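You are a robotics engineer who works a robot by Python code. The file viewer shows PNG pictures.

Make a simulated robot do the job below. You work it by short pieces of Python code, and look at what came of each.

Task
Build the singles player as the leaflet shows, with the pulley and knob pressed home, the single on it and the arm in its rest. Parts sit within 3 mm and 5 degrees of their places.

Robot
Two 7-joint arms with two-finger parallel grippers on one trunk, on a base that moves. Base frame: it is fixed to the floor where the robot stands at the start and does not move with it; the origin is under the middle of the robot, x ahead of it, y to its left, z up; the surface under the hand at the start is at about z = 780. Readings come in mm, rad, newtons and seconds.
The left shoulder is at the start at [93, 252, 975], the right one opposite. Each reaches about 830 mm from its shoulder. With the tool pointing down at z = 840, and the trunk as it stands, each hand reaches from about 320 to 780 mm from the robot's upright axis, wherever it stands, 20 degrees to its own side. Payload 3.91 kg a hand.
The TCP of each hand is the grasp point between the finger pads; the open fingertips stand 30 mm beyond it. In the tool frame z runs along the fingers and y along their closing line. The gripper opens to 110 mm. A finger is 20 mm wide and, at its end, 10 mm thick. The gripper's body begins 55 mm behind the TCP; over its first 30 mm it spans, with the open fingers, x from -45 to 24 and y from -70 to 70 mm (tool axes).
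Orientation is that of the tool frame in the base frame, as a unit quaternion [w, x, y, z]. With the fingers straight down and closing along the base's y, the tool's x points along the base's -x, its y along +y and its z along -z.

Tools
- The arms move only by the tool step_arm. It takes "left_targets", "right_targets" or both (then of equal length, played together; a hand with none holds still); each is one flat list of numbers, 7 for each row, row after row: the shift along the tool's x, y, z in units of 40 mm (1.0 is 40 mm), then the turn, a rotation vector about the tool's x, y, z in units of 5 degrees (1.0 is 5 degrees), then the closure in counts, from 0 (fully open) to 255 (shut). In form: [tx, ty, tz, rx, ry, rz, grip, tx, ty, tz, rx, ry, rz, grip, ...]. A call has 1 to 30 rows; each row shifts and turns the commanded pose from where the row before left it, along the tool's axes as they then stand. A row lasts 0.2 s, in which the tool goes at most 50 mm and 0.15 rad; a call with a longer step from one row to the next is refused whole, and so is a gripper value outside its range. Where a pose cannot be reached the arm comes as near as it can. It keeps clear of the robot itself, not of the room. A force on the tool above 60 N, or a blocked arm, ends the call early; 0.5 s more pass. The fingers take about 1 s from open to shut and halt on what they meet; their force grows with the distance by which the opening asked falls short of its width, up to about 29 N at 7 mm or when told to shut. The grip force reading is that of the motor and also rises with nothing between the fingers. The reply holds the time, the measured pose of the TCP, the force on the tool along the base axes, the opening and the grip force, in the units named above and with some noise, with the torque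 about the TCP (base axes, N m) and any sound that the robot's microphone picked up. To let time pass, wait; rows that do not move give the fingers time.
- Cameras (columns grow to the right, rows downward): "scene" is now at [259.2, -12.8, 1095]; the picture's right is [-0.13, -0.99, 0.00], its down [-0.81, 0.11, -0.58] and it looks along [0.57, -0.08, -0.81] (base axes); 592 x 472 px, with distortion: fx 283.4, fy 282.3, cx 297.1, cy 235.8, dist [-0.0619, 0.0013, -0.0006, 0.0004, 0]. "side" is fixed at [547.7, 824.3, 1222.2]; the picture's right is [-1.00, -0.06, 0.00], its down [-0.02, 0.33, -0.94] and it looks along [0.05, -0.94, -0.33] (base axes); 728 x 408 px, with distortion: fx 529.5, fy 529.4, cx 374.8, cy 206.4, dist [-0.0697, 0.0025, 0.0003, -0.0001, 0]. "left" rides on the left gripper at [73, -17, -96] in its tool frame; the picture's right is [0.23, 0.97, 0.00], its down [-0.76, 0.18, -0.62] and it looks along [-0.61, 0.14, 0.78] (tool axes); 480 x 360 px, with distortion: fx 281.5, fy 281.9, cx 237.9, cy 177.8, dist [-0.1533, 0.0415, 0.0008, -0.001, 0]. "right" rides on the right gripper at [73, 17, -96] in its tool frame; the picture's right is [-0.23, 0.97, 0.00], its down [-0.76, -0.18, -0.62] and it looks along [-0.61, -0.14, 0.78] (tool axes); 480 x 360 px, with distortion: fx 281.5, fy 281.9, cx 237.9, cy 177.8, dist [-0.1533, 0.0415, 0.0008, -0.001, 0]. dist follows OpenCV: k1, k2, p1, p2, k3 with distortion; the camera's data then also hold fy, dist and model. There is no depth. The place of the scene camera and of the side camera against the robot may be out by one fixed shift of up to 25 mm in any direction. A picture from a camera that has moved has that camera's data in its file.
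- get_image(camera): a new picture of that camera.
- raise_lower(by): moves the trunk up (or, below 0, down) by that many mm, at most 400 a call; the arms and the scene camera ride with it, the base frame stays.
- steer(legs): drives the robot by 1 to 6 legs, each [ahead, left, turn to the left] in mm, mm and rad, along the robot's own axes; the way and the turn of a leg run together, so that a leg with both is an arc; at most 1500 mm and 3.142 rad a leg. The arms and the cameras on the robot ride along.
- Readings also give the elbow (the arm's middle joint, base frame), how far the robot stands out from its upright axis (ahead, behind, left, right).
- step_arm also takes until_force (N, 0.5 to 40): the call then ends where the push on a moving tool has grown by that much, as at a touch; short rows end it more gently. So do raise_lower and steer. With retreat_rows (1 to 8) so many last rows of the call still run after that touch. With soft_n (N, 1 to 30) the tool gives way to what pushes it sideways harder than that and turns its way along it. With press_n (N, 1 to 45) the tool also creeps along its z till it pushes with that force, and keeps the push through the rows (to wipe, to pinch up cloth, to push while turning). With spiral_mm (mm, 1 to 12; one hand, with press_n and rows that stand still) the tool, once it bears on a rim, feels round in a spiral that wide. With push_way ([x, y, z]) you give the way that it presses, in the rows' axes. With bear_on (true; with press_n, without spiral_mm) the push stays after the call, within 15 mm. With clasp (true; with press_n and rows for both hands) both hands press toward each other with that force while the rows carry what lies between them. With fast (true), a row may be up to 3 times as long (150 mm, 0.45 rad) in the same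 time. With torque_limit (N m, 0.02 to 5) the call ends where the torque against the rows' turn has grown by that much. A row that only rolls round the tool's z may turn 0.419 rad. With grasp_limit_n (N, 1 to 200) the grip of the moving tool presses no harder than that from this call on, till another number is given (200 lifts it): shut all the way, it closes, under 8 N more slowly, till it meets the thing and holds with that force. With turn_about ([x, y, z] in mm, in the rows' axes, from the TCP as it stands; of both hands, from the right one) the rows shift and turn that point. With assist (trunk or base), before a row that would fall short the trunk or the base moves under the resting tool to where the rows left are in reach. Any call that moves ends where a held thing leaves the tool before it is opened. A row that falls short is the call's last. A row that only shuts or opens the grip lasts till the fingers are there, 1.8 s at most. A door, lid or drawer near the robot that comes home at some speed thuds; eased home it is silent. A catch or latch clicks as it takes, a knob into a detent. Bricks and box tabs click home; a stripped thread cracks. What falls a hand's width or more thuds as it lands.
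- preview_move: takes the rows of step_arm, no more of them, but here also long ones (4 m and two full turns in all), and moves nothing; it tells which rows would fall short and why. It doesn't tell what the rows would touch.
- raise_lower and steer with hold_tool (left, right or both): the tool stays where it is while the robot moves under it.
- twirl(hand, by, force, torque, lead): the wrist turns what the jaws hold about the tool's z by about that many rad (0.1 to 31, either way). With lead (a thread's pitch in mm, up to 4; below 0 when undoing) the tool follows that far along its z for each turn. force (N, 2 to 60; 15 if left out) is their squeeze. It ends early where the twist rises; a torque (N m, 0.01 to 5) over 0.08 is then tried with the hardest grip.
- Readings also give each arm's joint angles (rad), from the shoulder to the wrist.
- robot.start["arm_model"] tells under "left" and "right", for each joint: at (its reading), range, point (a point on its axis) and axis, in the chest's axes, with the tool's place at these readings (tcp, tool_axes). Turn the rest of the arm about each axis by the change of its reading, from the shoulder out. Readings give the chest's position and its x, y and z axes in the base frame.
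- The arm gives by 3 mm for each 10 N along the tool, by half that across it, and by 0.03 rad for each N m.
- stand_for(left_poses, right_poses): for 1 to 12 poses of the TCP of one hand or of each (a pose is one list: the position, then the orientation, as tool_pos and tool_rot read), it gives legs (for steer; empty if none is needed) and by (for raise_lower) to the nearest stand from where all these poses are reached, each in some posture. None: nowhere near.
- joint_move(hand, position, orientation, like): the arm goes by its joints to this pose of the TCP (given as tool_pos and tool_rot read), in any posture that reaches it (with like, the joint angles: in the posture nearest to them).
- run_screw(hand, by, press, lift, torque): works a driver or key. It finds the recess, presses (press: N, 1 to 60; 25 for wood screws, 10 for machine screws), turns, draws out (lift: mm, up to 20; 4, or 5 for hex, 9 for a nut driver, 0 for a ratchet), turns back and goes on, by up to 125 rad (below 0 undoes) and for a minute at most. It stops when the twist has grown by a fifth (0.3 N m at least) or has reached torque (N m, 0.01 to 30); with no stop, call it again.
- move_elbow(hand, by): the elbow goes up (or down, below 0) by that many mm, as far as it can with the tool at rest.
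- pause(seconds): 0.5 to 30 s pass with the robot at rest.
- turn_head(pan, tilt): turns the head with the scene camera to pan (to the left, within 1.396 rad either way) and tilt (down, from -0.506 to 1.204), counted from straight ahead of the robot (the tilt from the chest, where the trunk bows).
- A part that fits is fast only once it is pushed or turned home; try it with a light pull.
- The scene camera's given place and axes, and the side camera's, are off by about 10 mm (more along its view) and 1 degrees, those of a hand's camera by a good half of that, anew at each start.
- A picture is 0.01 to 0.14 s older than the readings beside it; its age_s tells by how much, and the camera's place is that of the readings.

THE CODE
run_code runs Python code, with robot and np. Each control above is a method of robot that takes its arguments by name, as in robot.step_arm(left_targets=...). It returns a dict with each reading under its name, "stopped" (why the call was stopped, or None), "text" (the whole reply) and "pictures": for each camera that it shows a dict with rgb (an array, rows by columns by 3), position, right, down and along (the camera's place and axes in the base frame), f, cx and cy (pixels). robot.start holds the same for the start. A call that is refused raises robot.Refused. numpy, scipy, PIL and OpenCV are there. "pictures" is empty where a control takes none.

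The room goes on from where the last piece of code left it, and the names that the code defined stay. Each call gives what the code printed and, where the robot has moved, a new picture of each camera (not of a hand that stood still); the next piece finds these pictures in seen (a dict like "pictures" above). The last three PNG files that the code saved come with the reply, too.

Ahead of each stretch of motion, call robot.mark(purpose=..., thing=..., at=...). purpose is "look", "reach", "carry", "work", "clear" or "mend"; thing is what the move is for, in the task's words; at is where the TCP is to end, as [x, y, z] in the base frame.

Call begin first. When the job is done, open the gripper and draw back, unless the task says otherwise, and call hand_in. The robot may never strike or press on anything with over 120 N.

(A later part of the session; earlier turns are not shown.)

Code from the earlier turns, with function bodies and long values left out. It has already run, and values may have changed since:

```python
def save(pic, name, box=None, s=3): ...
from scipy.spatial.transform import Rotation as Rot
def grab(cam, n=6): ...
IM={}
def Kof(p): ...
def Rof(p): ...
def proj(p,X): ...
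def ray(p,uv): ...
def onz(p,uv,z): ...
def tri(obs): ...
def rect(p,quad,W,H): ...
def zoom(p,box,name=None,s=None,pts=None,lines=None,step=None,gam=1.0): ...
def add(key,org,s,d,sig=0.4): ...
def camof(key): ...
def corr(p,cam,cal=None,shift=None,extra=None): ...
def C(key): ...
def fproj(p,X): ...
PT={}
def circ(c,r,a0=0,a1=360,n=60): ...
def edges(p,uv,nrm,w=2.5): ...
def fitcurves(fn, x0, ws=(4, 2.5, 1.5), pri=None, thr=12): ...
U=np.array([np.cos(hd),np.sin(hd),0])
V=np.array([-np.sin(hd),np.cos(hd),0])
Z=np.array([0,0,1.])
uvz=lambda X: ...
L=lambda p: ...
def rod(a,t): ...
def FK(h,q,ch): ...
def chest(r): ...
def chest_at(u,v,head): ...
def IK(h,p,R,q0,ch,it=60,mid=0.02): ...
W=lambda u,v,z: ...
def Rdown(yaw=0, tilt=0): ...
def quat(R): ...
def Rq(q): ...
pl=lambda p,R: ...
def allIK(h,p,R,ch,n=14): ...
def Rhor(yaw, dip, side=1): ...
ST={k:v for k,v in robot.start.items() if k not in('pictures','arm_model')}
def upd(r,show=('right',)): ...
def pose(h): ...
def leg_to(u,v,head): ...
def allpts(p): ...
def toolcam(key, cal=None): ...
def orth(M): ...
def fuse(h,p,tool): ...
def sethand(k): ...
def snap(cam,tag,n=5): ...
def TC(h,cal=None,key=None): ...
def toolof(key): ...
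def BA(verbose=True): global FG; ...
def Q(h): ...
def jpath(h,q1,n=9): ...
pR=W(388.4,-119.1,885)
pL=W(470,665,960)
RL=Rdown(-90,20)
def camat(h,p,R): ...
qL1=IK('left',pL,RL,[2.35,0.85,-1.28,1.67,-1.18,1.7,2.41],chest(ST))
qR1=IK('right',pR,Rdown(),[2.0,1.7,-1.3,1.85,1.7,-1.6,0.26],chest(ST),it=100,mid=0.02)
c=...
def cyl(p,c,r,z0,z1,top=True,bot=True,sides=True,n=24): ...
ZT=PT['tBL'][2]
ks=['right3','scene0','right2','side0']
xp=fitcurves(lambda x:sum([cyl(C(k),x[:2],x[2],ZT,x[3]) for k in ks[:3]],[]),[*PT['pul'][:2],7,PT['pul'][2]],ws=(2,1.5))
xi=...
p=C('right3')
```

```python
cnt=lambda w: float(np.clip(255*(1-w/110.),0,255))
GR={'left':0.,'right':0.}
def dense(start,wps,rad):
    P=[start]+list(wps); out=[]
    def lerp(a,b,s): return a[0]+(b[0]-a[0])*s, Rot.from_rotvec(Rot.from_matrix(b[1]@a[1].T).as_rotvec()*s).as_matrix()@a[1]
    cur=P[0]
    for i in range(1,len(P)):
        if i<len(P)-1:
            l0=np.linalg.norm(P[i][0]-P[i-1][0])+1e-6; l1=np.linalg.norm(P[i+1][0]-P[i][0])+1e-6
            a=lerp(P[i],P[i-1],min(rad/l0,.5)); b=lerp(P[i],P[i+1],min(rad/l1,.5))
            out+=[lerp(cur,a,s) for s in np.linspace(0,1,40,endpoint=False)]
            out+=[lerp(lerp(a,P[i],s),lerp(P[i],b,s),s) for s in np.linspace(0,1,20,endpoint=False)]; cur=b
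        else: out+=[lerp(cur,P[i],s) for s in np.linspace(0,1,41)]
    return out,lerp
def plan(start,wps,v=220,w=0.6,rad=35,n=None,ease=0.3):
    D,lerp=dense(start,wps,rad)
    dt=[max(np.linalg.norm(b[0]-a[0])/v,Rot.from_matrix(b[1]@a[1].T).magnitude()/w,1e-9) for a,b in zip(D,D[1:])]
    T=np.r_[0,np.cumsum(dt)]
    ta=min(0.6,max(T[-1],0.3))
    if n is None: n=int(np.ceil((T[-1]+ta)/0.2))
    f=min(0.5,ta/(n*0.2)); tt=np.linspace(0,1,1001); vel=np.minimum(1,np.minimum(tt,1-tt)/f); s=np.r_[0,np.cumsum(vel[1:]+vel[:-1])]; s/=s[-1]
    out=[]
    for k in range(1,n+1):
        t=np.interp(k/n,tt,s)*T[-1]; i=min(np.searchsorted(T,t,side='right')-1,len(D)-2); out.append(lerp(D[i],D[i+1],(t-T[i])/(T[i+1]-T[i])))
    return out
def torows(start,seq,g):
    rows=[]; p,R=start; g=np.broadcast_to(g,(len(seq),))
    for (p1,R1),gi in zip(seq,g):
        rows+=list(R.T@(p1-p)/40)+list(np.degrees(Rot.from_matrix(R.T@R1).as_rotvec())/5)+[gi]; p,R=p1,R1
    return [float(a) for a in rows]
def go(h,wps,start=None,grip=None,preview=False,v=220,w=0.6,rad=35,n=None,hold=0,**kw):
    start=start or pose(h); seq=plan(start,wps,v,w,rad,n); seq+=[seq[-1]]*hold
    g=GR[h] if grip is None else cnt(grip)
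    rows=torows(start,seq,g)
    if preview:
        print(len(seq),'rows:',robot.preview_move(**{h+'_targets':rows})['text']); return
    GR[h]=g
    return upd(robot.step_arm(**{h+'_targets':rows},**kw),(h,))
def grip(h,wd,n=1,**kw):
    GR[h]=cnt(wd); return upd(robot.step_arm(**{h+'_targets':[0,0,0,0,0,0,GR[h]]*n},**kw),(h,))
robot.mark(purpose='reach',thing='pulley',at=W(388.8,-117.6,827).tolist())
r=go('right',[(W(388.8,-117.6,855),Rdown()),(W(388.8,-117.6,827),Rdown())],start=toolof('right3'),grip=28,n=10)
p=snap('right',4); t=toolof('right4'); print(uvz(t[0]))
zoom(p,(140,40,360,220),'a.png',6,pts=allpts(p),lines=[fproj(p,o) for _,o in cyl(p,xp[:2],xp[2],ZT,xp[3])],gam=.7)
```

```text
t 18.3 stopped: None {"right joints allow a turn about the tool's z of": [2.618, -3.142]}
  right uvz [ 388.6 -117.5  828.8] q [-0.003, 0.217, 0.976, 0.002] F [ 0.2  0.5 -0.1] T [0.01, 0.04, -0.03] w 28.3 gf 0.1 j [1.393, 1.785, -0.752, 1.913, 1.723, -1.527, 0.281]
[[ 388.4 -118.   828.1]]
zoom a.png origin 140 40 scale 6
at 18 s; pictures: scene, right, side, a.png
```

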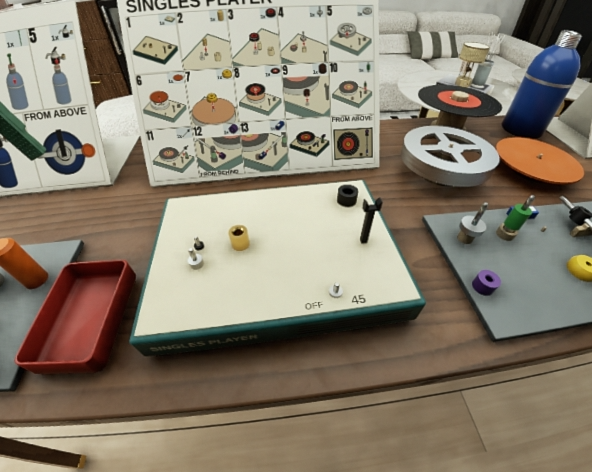

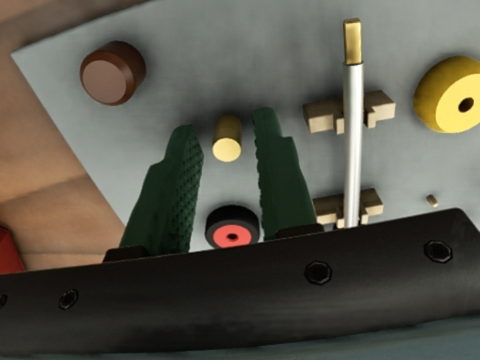

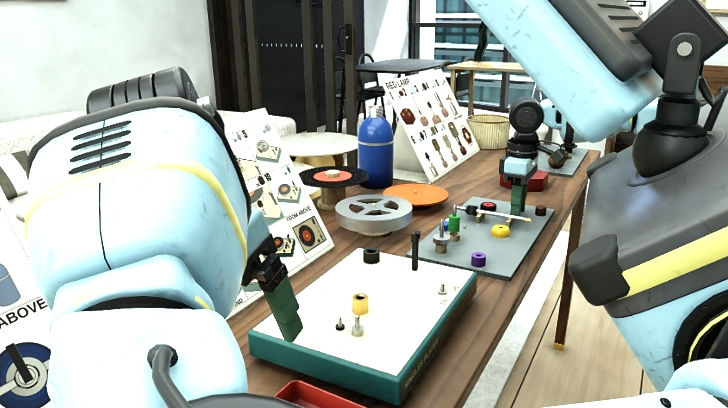

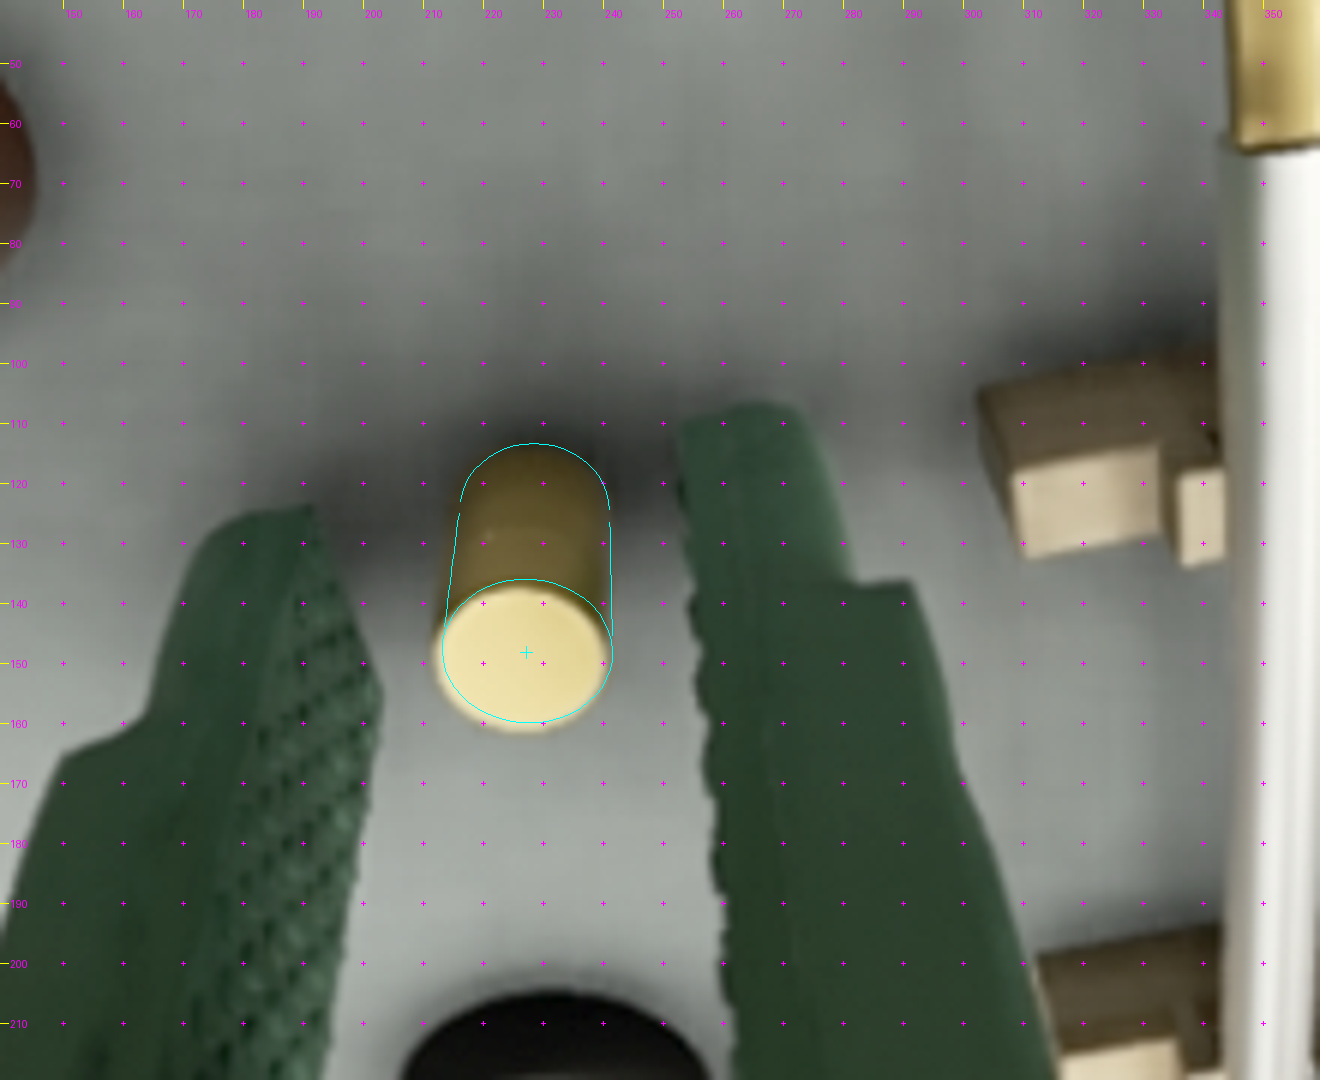

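```python
r=grip('right',0)
p=snap('right',5)
zoom(C('right4'),(0,0,480,270),'a.png',3,pts=allpts(C('right4')))
zoom(p,(170,90,290,190),'b.png',9,gam=.7)
wp=[(W(388.8,-117.6,950),Rdown()),(W(464.9,491.5,965),Rdown()),(W(464.9,491.5,897),Rdown())]
go('right',wp,preview=True,rad=70)
```

```text
t 19.1 stopped: None {'left_mean force': [0.33, 0.19, 0.13], 'right_mean force': [0.2, -0.08, 0.39], "right joints allow a turn about the tool's z of": [2.618, -3.142]}
  right uvz [ 388.7 -117.5  828.5] q [-0.003, 0.217, 0.976, 0.002] F [-0.9 -0.4  0.4] T [0.0, 0.0, -0.02] w 13.0 gf 29.5 j [1.393, 1.785, -0.752, 1.913, 1.723, -1.527, 0.281]
zoom a.png origin 0 0 scale 3
zoom b.png origin 170 90 scale 9
21 rows: right hand would fall short: row 15, 16, 17, 18, 19 (row 15: joint 2 at its end (1 is at the shoulder); short by 38.0 mm and 0.0 rad; another posture of the arm reaches the last pose; with assist the robot looks for a place from which the rows are in reach)
at 19 s; pictures: scene, right, side, a.png, b.png
```

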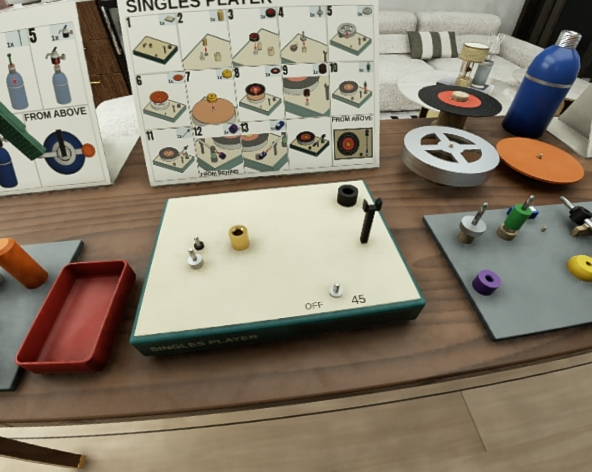

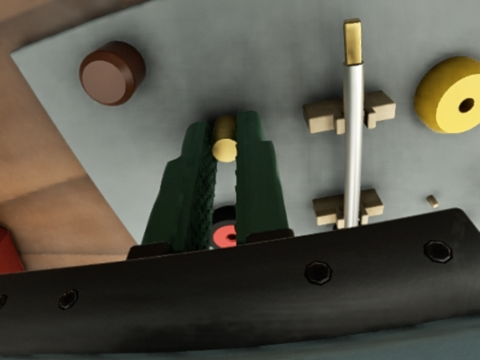

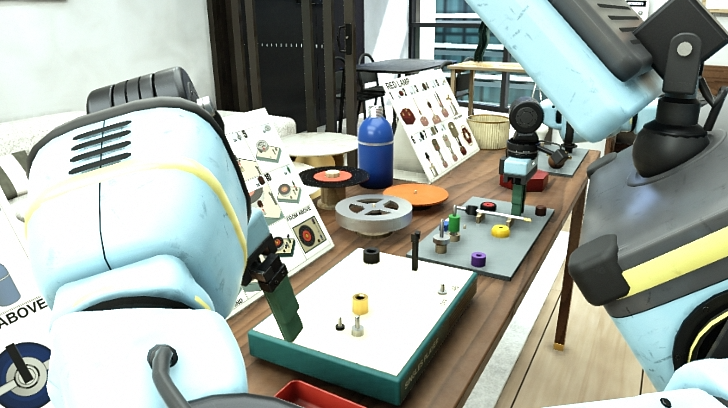

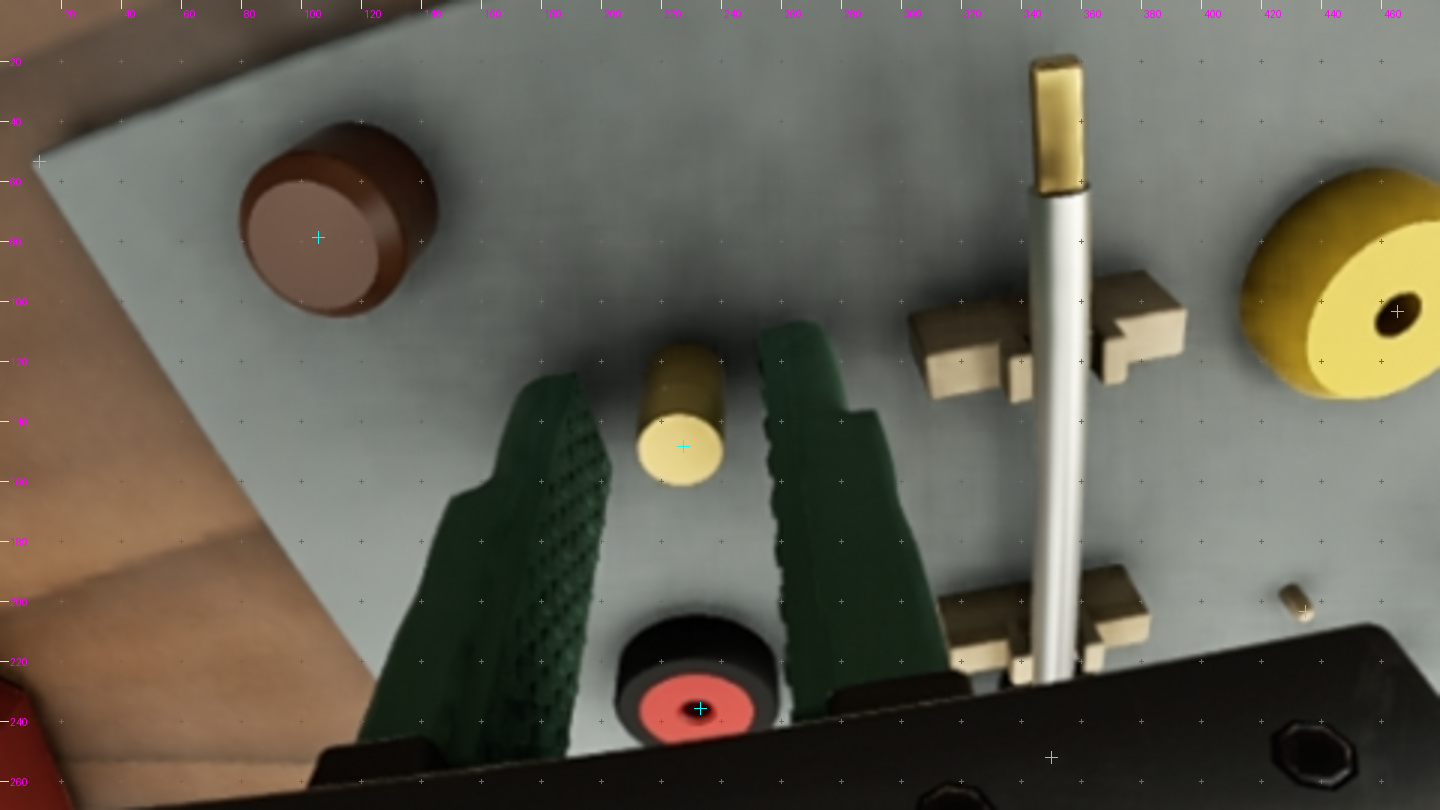

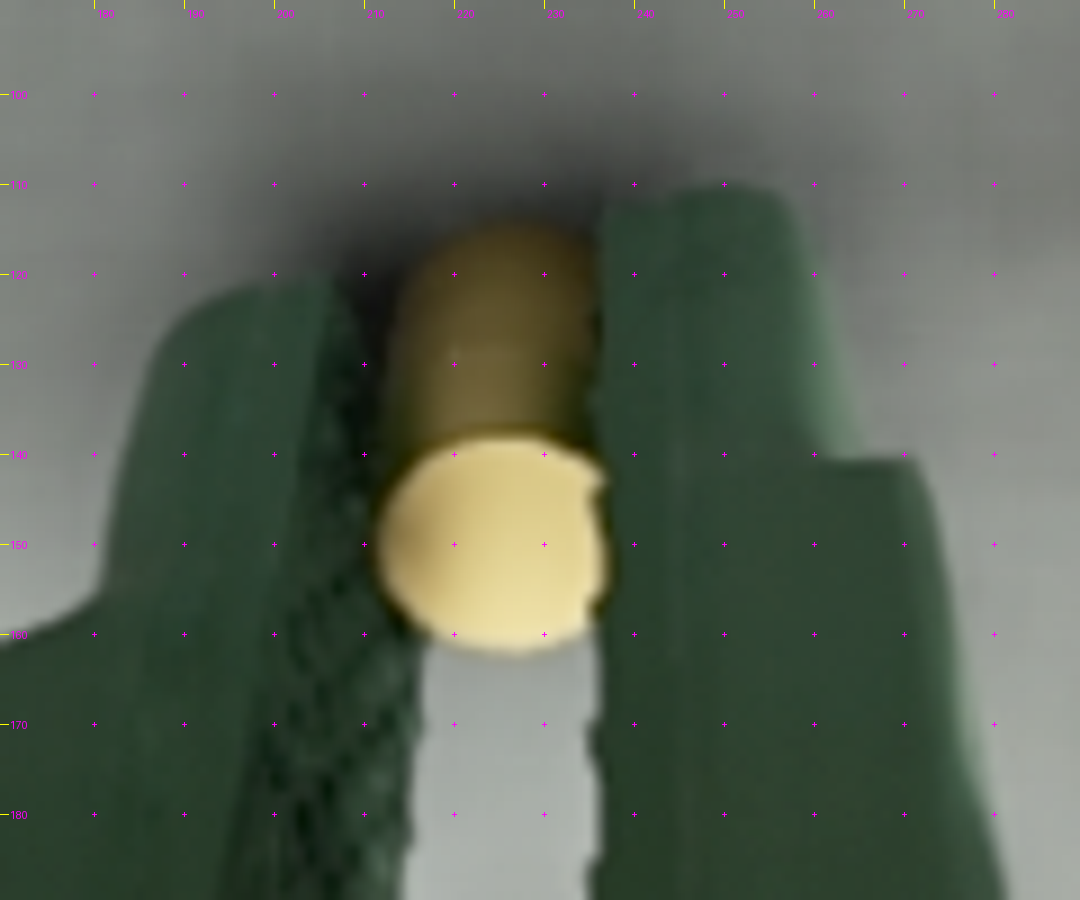

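```python
add('right4',(0,0),3,dict(tFR=(32,162),pul=(680,449.5),idl=(697,710.5),adap=(1398,314.5),knob=(313,245),peg=(1304,613)))
BA(['pul','idl','adap','knob','tBL','mshaft'])
T=TC('right')
def intool(p,uv,axis,val):
    d=ray(p,uv)[0]; return p['position']+d*(val-p['position'][axis])/d[axis]
t=toolof('right4'); print('pul in tool before close',t[1].T@(PT['pul']-t[0]))
print('after',intool(T,(225.6,150.0),2,18.2))
ph=PT['mshaft'].copy(); ph[2]=915
q0=IK('right',W(388.8,-117.6,950),Rdown(),Q('right'),chest(ST),mid=0)[0]
q1=IK('right',ph,Rdown(),[2.39,0.07,-1.54,1.44,1.74,-1.64,1.46],chest(ST))[0]; print(q0,q1)
for s in np.linspace(0,1,11):
    P_,R_,pts,_=FK('right',q0+(q1-q0)*s,chest(ST)); print(round(s,2),uvz(P_)[0],R_[:,2].round(2),uvz(pts[3])[0])
print(uvz(tri([(C('scene2'),np.array([120+1298/5-.5,170+142/5-.5])),(C('side0'),np.array([240+888/5-.5,220+58/5-.5]))])[0]))
```

```text
scene [ 2.05  4.43  8.69 -1.29 -0.32  0.46] [1.85 2.43 2.31 0.09 0.09 0.07]
side [ 2.11 13.9  -8.53 -0.68 -0.52 -0.15] [1.43 1.76 1.99 0.1  0.1  0.11]
left [ 2.84 -6.72  3.64 -0.28 -0.43 -0.15] [0.45 0.6  1.21 0.13 0.1  0.1 ]
right [ 5.74 -0.7   7.58 -0.74 -0.22  0.24] [0.32 0.53 1.17 0.11 0.09 0.07]
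shift [ -4.2  -0.3 -17.4] FG [ 9.64 55.69 29.78]
adap uvz [392.9  -3.  803.8] [0.6 0.5 1.2] {}
idl uvz [ 459.9 -133.2  800.9] [0.7 0.7 1.3] {}
knob uvz [ 345.5 -157.7  808.7] [0.6 0.9 1.7] {}
mshaft uvz [464.9 491.4 842.7] [0.6 0.6 1.1] {}
pul uvz [ 388.8 -117.7  810.1] [0.6 0.6 1.3] {}
tBL uvz [522.7 170.3 787.7] [0.6 0.5 1.1] {'left0': (-0.0, -0.8)}
cost 49.3 422
pul in tool before close [-0.53730099 -0.18761227 17.50101377]
after [-1.28005015 -0.67111536 18.2       ]
[ 1.3999186   1.63873246 -0.29051271  1.79233988  1.73333061 -2.00713     0.31312791] [ 2.47010499  0.06309093 -1.50537054  1.3914884   1.8059394  -1.69341523  1.44120839]
0.0 [ 389.3 -117.4  950. ] [ 0. -0. -1.] [ 117.1 -174.4 1005. ]
0.1 [425.1 -80.5 915.8] [ 0.06  0.13 -0.99] [ 155.  -168.8  968.7]
0.2 [460.9 -29.7 892.1] [ 0.08  0.24 -0.97] [ 198.  -153.4  941.8]
0.3 [492.7  32.2 879.6] [ 0.09  0.32 -0.94] [ 243.5 -129.   925.6]
0.4 [516.9 101.9 876.9] [ 0.06  0.37 -0.92] [288.1 -96.4 920.8]
0.5 [531.1 175.5 881.9] [ 0.03  0.39 -0.92] [328.9 -57.  927. ]
0.6 [534.2 249.5 891.4] [-0.01  0.38 -0.93] [363.  -12.1 943. ]
0.7 [526.8 320.5 901.9] [-0.04  0.33 -0.94] [388.  37. 967.]
0.8 [510.7 385.8 910.6] [-0.05  0.24 -0.97] [402.5  88.6 996.5]
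0.9 [488.8 443.1 915.3] [-0.04  0.13 -0.99] [ 405.4  141.3 1028.7]
1.0 [464.9 491.4 915. ] [ 0.  0. -1.] [ 396.7  193.7 1060.5]
[[450.5 285.8 891.2]]
at 19 s; pictures: none, as the robot has not moved
```

```python
D_=Rdown()
end=[(W(464.9,491.5,965),D_),(W(464.9,491.5,897),D_)]
for mid in ([(388.8,-117.6,880),(450,-20,890),(460,150,960)],[(388.8,-117.6,880),(520,-100,885),(520,30,950),(480,200,965)],[(388.8,-117.6,885),(390,150,885),(400,230,960)],[(388.8,-117.6,900),(450,40,950)]):
    go('right',[(W(*m),D_) for m in mid]+end,preview=True,rad=50)
def sim(q0,q1,h='right',n=7):
    for s in np.linspace(0,1,n):
        P_,R_,pts,_=FK(h,q0+(q1-q0)*s,chest(ST)); print(round(s,2),uvz(P_)[0],R_[:,2].round(2),uvz(pts[3])[0])
q0=IK('right',W(388.8,-117.6,895),D_,Q('right'),chest(ST),mid=0)[0]
q1=IK('right',W(440,80,970),D_,[2.5,1.1,-1.5,1.9,1.7,-1.7,1],chest(ST))[0]; print(q0,q1); sim(q0,q1)
```

```text
20 rows: every row is in reach
22 rows: every row is in reach
20 rows: every row is in reach
20 rows: every row is in reach
[ 1.44226727  1.75306976 -0.57358946  1.86573199  1.76226582 -1.75153048  0.28622212] [ 2.53313108  1.16946918 -1.37078133  1.92558989  1.87692427 -1.97970019  0.92274766]
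0.0 [ 388.8 -117.6  895. ] [ 0.  0. -1.] [  91.6 -174.4 1024.1]
0.17 [400.1 -86.9 887.9] [ 0.03  0.08 -1.  ] [ 111.2 -175.6  999. ]
0.33 [413.6 -52.1 889.8] [ 0.05  0.13 -0.99] [ 137.9 -172.4  982.9]
0.5 [426.  -15.6 900.5] [ 0.05  0.15 -0.99] [ 168.4 -165.3  977.7]
0.67 [435.3  19.8 918.6] [ 0.03  0.14 -0.99] [ 199.4 -154.5  984. ]
0.83 [440.1  52.2 942.4] [ 0.02  0.09 -1.  ] [ 227.4 -140.8 1001.7]
1.0 [440.  80. 970.] [ 0.  0. -1.] [ 249.2 -124.6 1029.5]
at 19 s; pictures: scene, side
```

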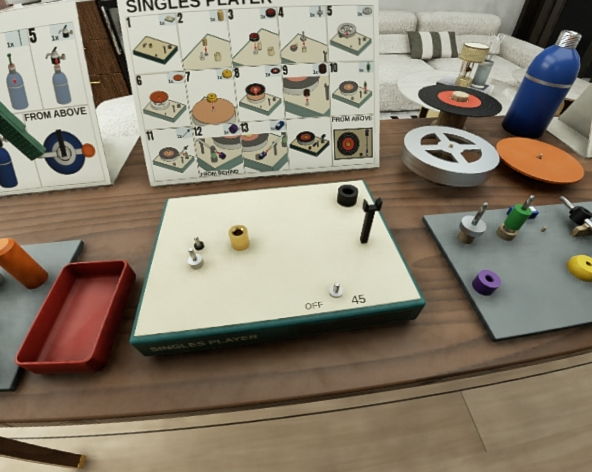

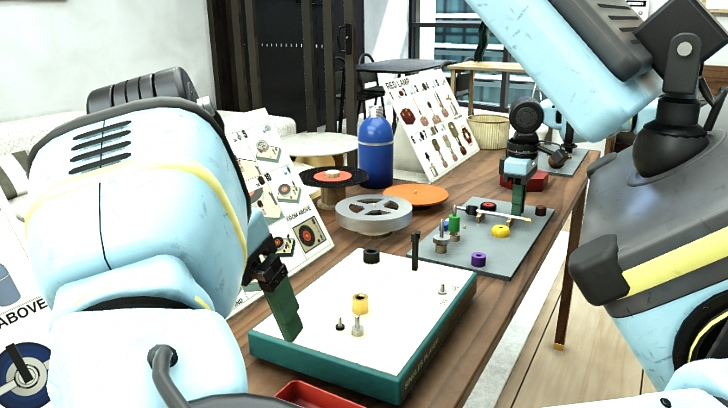

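```python
wp=[(W(388.7,-117.5,900),D_),(W(450,40,950),D_),(W(463.7,492,962),D_),(W(463.7,492,905),D_)]
go('right',wp,preview=True,rad=50)
robot.mark(purpose='carry',thing='pulley',at=W(464,492,871).tolist())
seq=plan(pose('right'),wp,rad=50)
if 'every row' in robot.preview_move(right_targets=torows(pose('right'),seq,255))['text']:
    r=go('right',wp,rad=50)
    for c in('scene','right','left','side'): snap(c,6)
    print(ST['chest position'])
    p=C('right6'); zoom(p,(0,0,480,270),'a.png',3,pts=allpts(p))
    zoom(p,(170,50,290,180),'b.png',8,pts=allpts(p),gam=.8)
```

```text
20 rows: every row is in reach
t 24.0 stopped: None {"right joints allow a turn about the tool's z of": [1.571, -4.363]}
  right uvz [462.6 492.2 900.9] q [0.001, 0.216, 0.976, 0.0] F [-0.  -0.4 -0.3] T [0.0, -0.01, -0.02] w 13.0 gf 29.2 j [2.442, 0.065, -1.511, 1.412, 1.778, -1.677, 1.454]
[203.7, 352.1, 988.7]
zoom a.png origin 0 0 scale 3
zoom b.png origin 170 50 scale 8
at 24 s; pictures: scene, right, side, a.png, b.png
```

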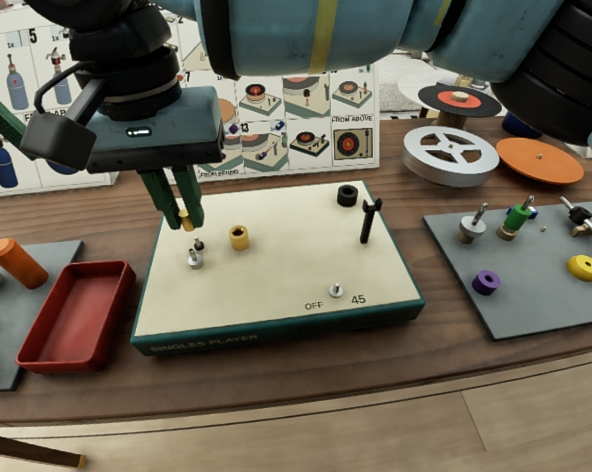

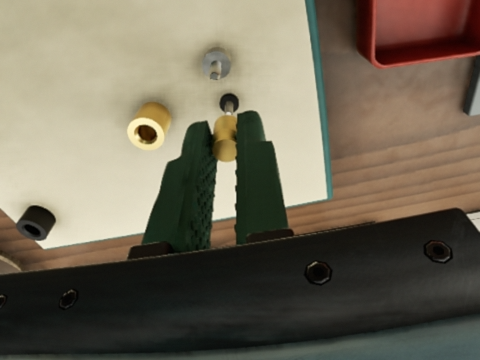

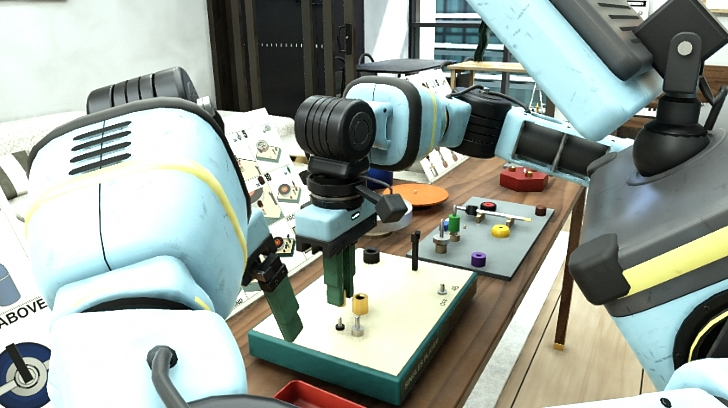

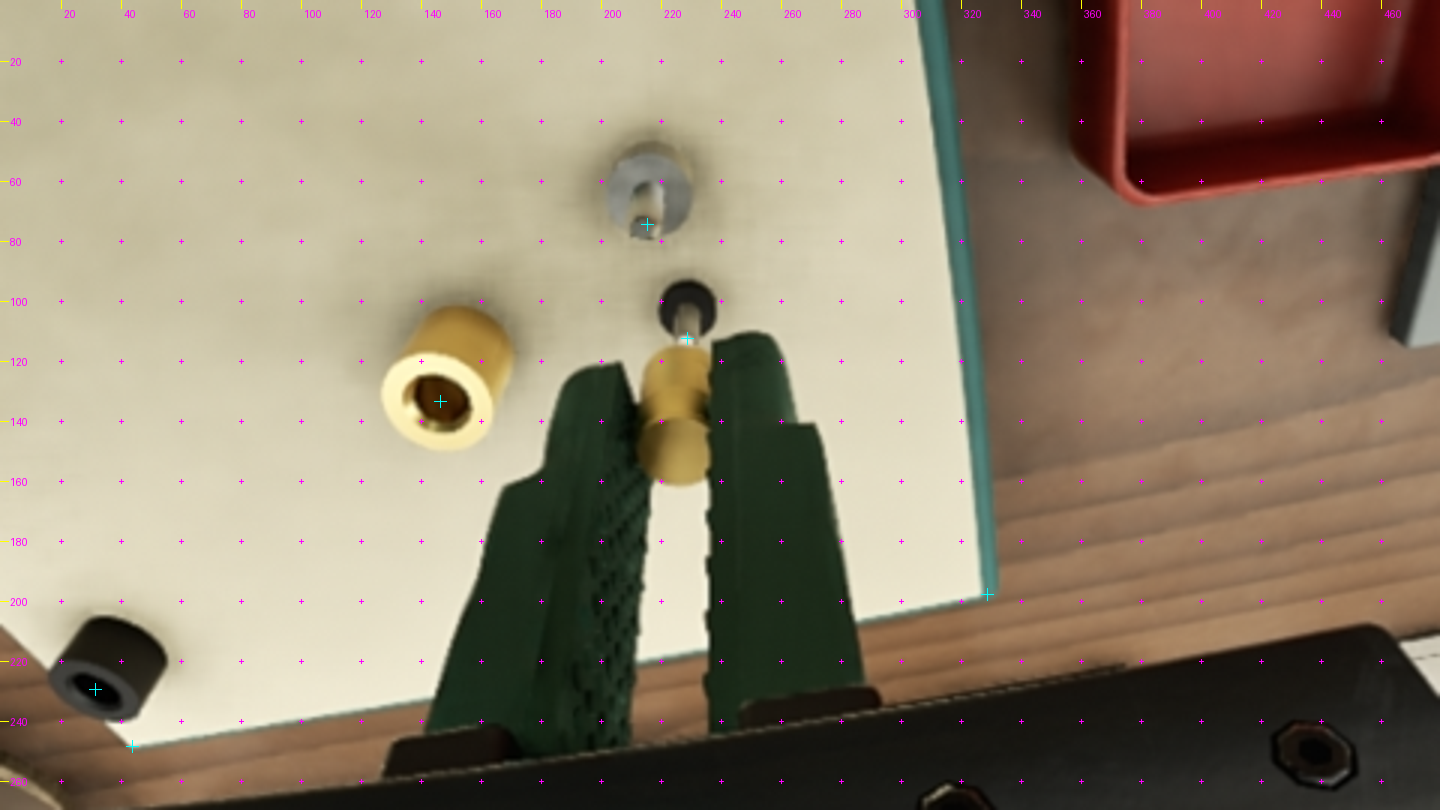

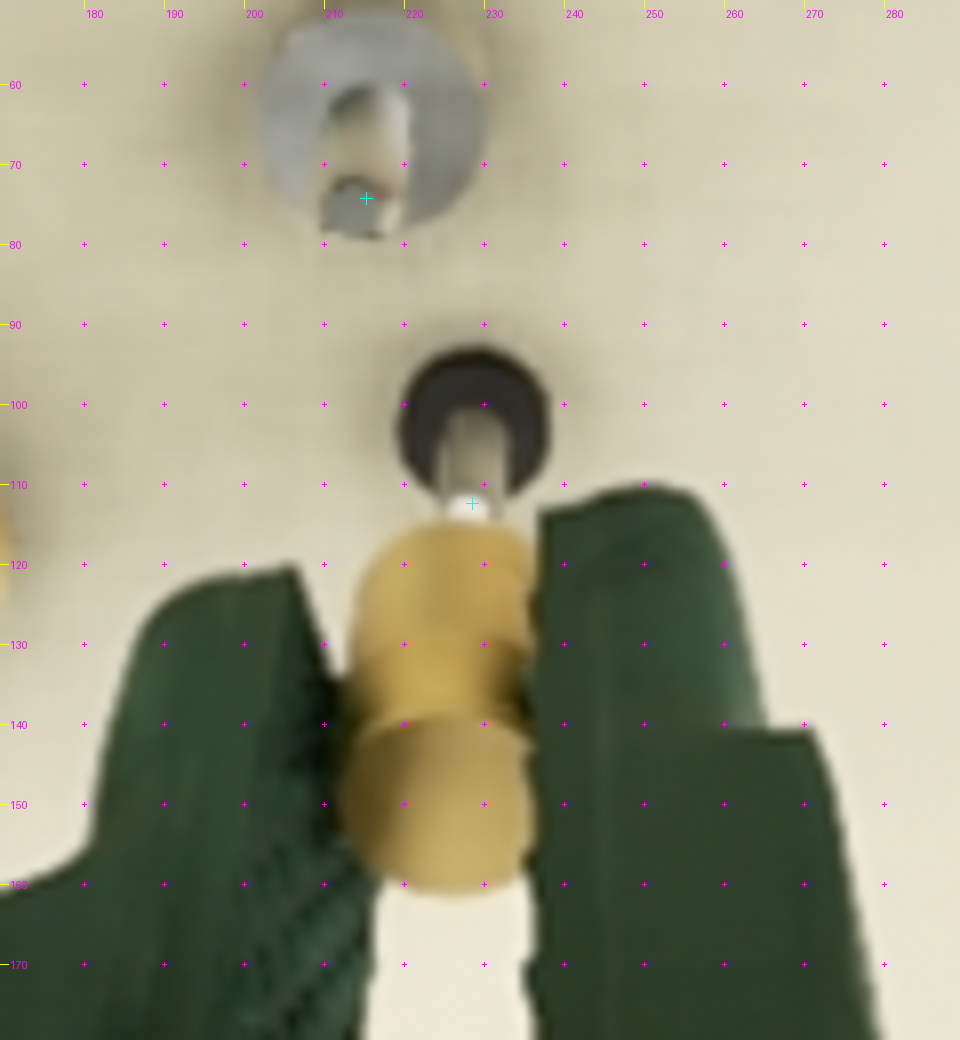

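```python
add('right6',(0,0),3,dict(bear=(438,401.5),sock=(94,690.5),dBR=(131,748),dBL=(982,597)))
add('right6',(170,50),8,dict(mshaft=(467,510),ipin=(356,207)))
BA(['mshaft','ipin','bear','sock','dBL','kshaft'])
ZD=PT['dBL'][2]; T=TC('right',key='right6'); t=toolof('right6'); print('tool',uvz(t[0]),quat(t[1]))
print('shaft in tool',t[1].T@(PT['mshaft']-t[0]))
print('pulley top in tool',intool(T,(225.6,150.0),2,17.8))
xc=fitcurves(lambda x:sum([cyl(C(k),x[:2],x[2],ZD,x[3],top='far',sides=False) for k in ['right6','scene2','side0','scene0']],[]),[*PT['mshaft'][:2],6,ZD+3],ws=(2,1.5)); print(uvz([*xc[:2],xc[3]]))
print('collar in tool',t[1].T@(np.r_[xc[:2],xc[3]]-t[0]))
pc=t[0]+t[1]@intool(T,(225.6,150.0),2,17.8); print('pulley top',uvz(pc))
for k,box,nm in(('right6',(190,80,270,180),'a.png'),('scene6',(160,195,230,275),'b.png'),('left6',(170,140,240,215),'c.png')):
    p=C(k); zoom(p,box,nm,10,lines=[fproj(p,o) for _,o in cyl(p,pc,6.5,pc[2]-22.3,pc[2])+cyl(p,xc,xc[2],ZD,xc[3])+cyl(p,xc,2.5,xc[3],843)],gam=.8)
```

```text
scene [ 1.69  4.54  9.02 -1.3  -0.28  0.48] [1.82 2.41 2.3  0.09 0.08 0.07]
side [ 1.85 14.19 -7.47 -0.66 -0.49 -0.13] [1.3  1.66 1.83 0.1  0.09 0.11]
left [ 2.91 -6.74  3.84 -0.28 -0.46 -0.14] [0.44 0.6  1.15 0.12 0.1  0.09]
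right [ 5.73 -0.66  7.63 -0.71 -0.21  0.24] [0.28 0.52 1.07 0.1  0.08 0.06]
shift [ -4.3  -0.6 -17.2] FG [ 9.64 55.68 29.86]
bear uvz [463.3 441.8 848.2] [0.4 0.5 1. ] {}
dBL uvz [564.4 548.6 826.1] [0.5 0.5 1. ] {}
ipin uvz [438.8 491.3 851.7] [0.4 0.5 1. ] {}
kshaft uvz [382.9 341.2 841.6] [0.5 0.5 1.1] {}
mshaft uvz [465.  491.3 842.6] [0.5 0.5 1. ] {}
sock uvz [527.  295.6 843.7] [0.5 0.5 1.1] {}
cost 51.9 440
tool [[462.4 492.4 900.9]] [0.0012913321461070755, 0.21627387544368618, 0.9763318652473489, -0.00017934461265614325]
shaft in tool [-2.45017776 -1.15888073 58.26273059]
pulley top in tool [-0.97461781 -0.56492111 17.8       ]
fit [629.34 248.89   5.67 830.18] n 188 mad 0.19
[[465.2 491.5 830.2]]
collar in tool [-2.57969478 -0.89338538 70.70615781]
pulley top [[463.4 491.9 883.1]]
zoom a.png origin 190 80 scale 10
zoom b.png origin 160 195 scale 10
zoom c.png origin 170 140 scale 10
at 24 s; pictures: a.png, b.png, c.png
```

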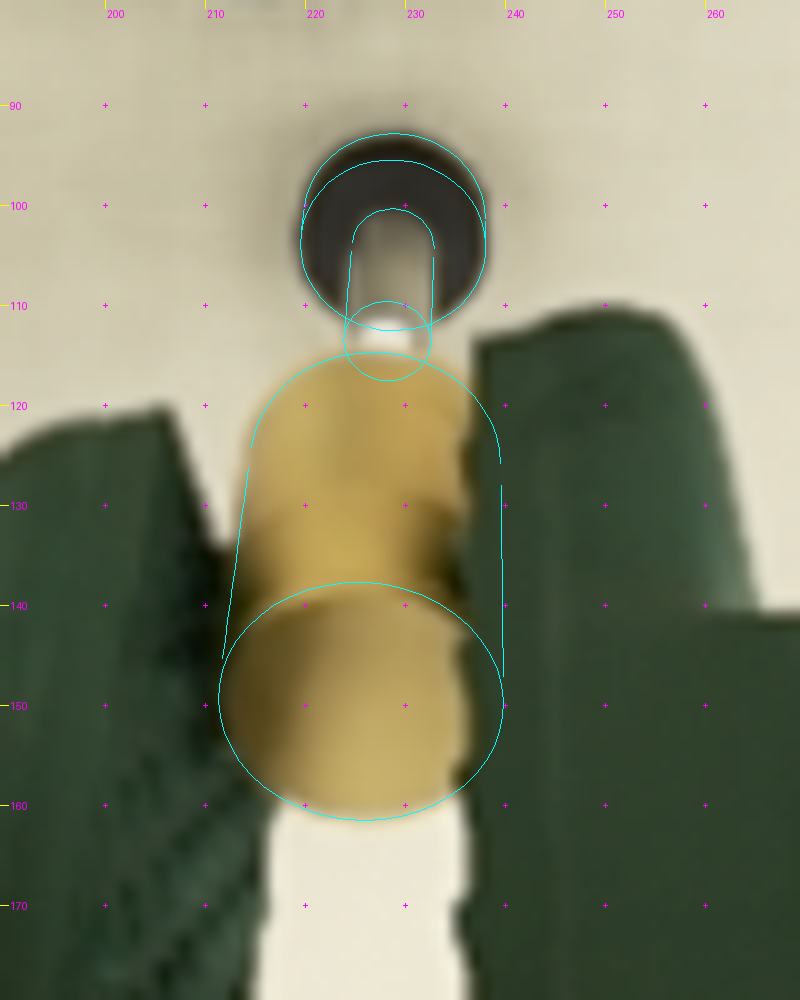

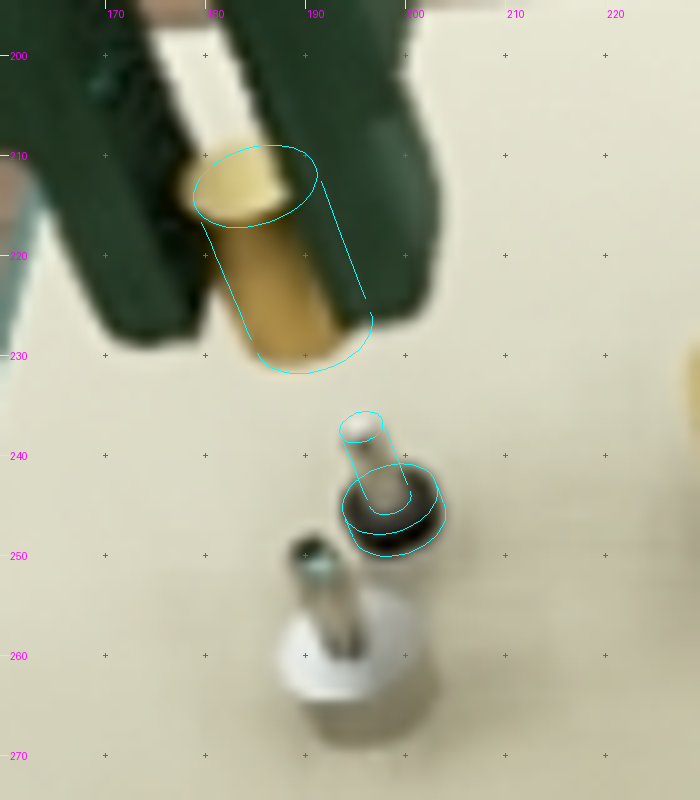

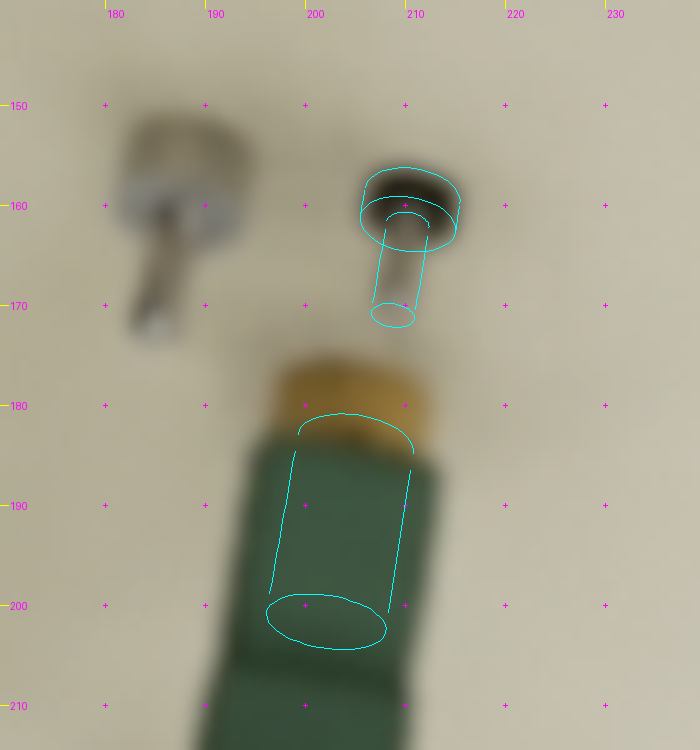

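```python
CMDR={'left':RL,'right':D_@(toolof('right3')[1].T@D_)@(Rq([-0.003,0.217,0.976,0.002]).T@D_)}
def rowsfor(h,wps,start=None,g=None,v=220,w=0.6,rad=35,n=None,hold=0):
    p0=pose(h)[0] if start is None else np.array(start,float)
    st=(p0,CMDR[h]); wps=[(np.array(p,float),CMDR[h] if R is None else R) for p,R in wps]
    seq=plan(st,wps,v,w,rad,n); seq+=[seq[-1]]*hold
    if callable(g): g=[g(i,len(seq),s) for i,s in enumerate(seq)]
    return torows(st,seq,GR[h] if g is None else g),seq
def go(h,wps,start=None,grip=None,preview=False,check=True,v=220,w=0.6,rad=35,n=None,hold=0,**kw):
    g=None if grip is None else ((lambda *a:cnt(grip(*a))) if callable(grip) else cnt(grip))
    rows,seq=rowsfor(h,wps,start,g,v,w,rad,n,hold)
    if preview or check:
        tx=robot.preview_move(**{h+'_targets':rows})['text']
        if preview or 'every row' not in tx: print(len(seq),'rows:',tx)
        if preview: return
        assert 'every row' in tx
    r=robot.step_arm(**{h+'_targets':rows},**kw)
    GR[h]=rows[-1]; CMDR[h]=seq[-1][1]
    return upd(r,(h,))
def rel(h,d,n=1,hold=0,grip=None,**kw):
    if grip is not None: GR[h]=cnt(grip)
    rows=([float(a)/40/n for a in d]+[0,0,0,GR[h]])*n+[0,0,0,0,0,0,GR[h]]*hold
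    return upd(robot.step_arm(**{h+'_targets':rows},**kw),(h,))
robot.mark(purpose='carry',thing='pulley',at=W(464,491.5,871).tolist())
r=rel('right',(-1.5,-0.8,14),3)
r=rel('right',(0,0,16),10,until_force=6)
for c in('scene','right','side'): snap(c,7)
zoom(IM['right7'],(170,50,290,180),'a.png',6,gam=.8)
zoom(IM['scene7'],(160,195,230,275),'b.png',10,gam=.8)
```

```text
t 25.0 stopped: None {"right joints allow a turn about the tool's z of": [1.571, -4.363]}
  right uvz [465.3 491.  889. ] q [0.001, 0.216, 0.976, 0.0] F [-0.2  0.4 -0.5] T [0.0, 0.01, -0.01] w 13.0 gf 28.7 j [2.421, 0.07, -1.524, 1.422, 1.759, -1.66, 1.454]
t 27.5 stopped: None {"right joints allow a turn about the tool's z of": [1.571, -4.363]}
  right uvz [464.7 491.2 870.9] q [0.001, 0.216, 0.976, 0.0] F [0.2 0.1 0.7] T [0.02, -0.02, 0.02] w 13.0 gf 29.1 j [2.393, 0.075, -1.538, 1.438, 1.735, -1.639, 1.463]
zoom a.png origin 170 50 scale 6
zoom b.png origin 160 195 scale 10
at 28 s; pictures: scene, right, side, a.png, b.png
```

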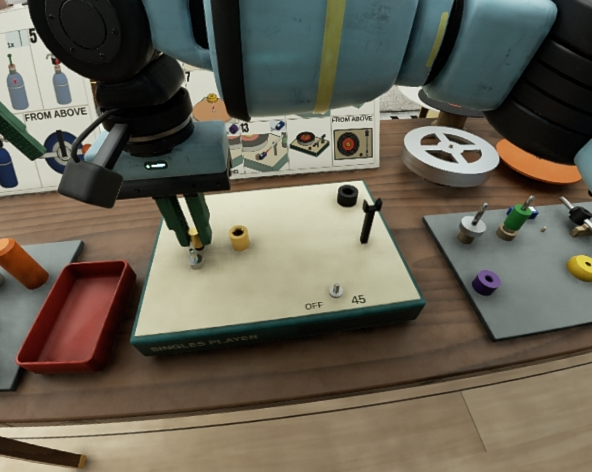

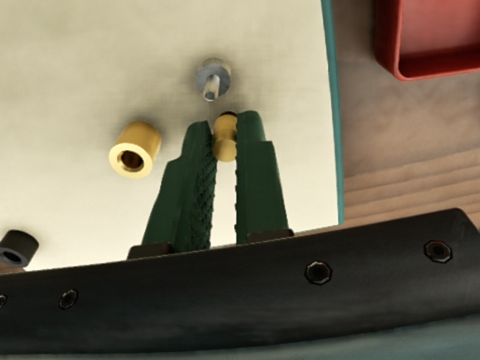

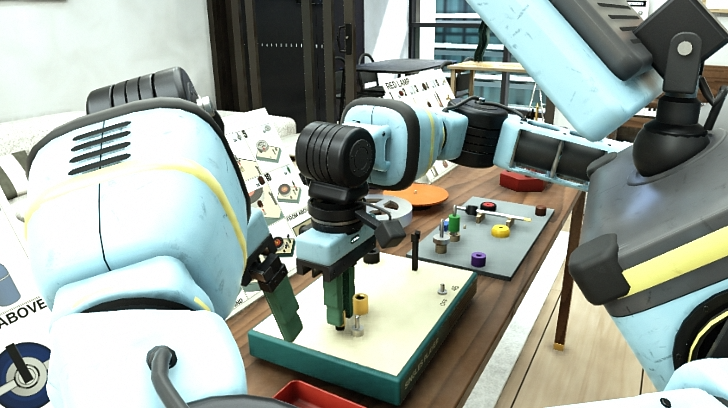

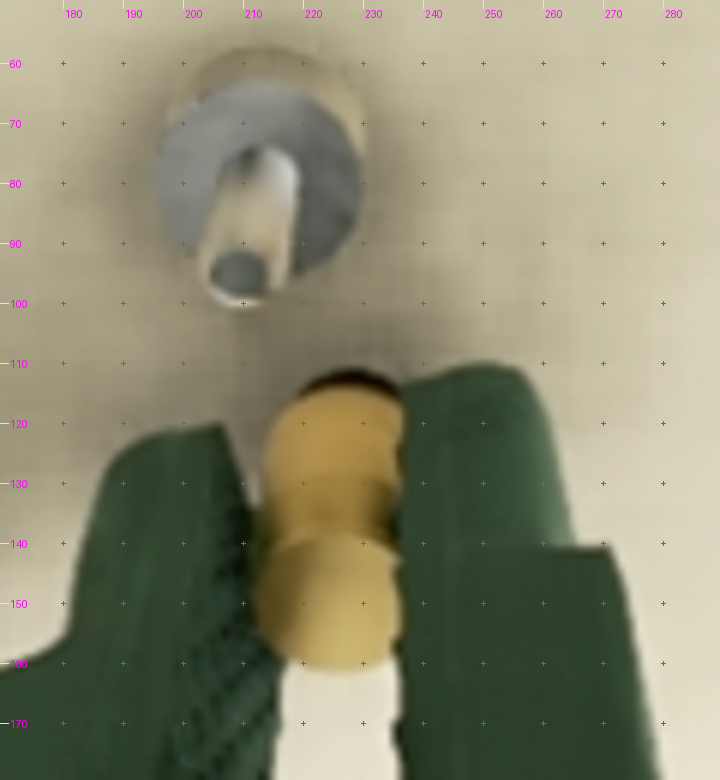

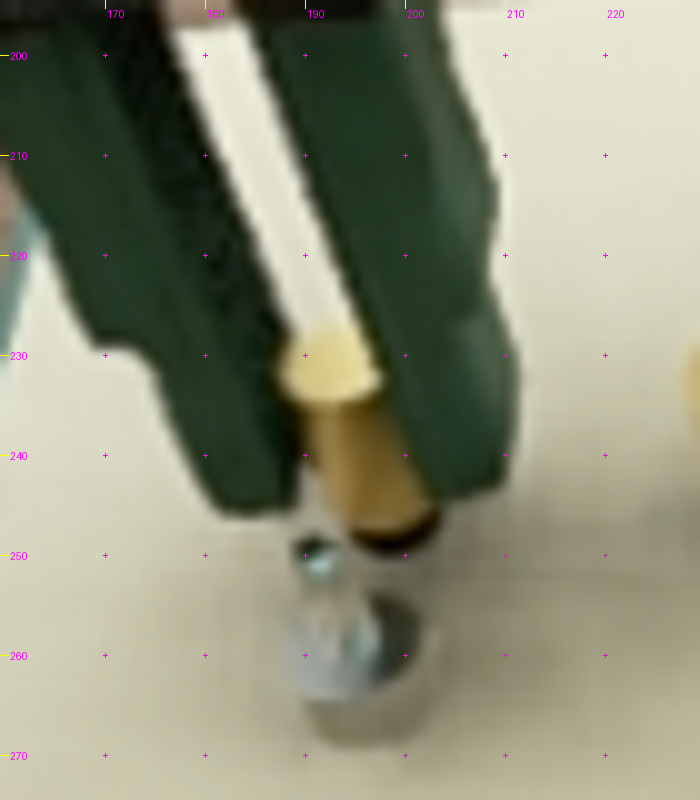

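```python
robot.mark(purpose='work',thing='pulley',at=W(464.7,491.2,869).tolist())
r=rel('right',(0,0,0),1,hold=9,press_n=25)
print(r['text'])
snap('right',8); zoom(IM['right8'],(170,50,290,180),'a.png',6,gam=.8)
```

```text
t 29.8 stopped: None {'left_mean force': [0.13, 0.06, -0.03], 'right_mean force': [0.75, -0.02, 16.86], "right joints allow a turn about the tool's z of": [1.571, -4.363], 'heard': 'snap'}
  right uvz [463.9 492.2 860.3] q [0.005, 0.218, 0.976, 0.002] F [ 2.   0.4 18.7] T [-0.02, -0.02, -0.03] w 13.0 gf 29.1 j [2.37, 0.079, -1.545, 1.45, 1.71, -1.62, 1.47]
time_s: 29.8
left_tool_pos: [705.8, 404.0, 960.5]
left_tool_rot: [0.093, 0.831, 0.529, -0.145]
left_ft_force: [0.0, 0.2, 0.0]
left_mean force: [0.13, 0.06, -0.03]
left_ft_torque: [-0.02, 0.0, 0.01]
left_width: 109.9
left_grip_force: 0.2
left_joint angles: [2.429, 0.852, -1.377, 1.665, -1.141, 1.656, 2.389]
left_elbow: [602.2, 724.1, 1030.6]
right_tool_pos: [628.4, 250.0, 860.3]
right_tool_rot: [0.005, 0.218, 0.976, 0.002]
right_ft_force: [2.0, -0.5, 18.7]
right_mean force: [0.75, -0.02, 16.86]
right_ft_torque: [-0.02, -0.02, -0.03]
right_width: 13.0
right_grip_force: 29.1
right_joint angles: [2.37, 0.079, -1.545, 1.45, 1.71, -1.62, 1.47]
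right_elbow: [443.7, 0.3, 1027.8]
right joints allow a turn about the tool's z of: [1.571, -4.363]
trunk travel left (down, up): [-234.0, 280.0]
robot x, y, heading: [130.6, 376.1, -0.339]
stands out: [604.0, 323.0, 556.0, 317.0]
chest position: [202.8, 351.4, 987.5]
chest axes: [[0.7516, -0.2711, -0.6013], [0.3394, 0.9406, 0.0001], [0.5656, -0.2042, 0.799]]
head pan, tilt: [-0.202, 0.799]
heard: snap
zoom a.png origin 170 50 scale 6
at 30 s; pictures: scene, right, side, a.png
```

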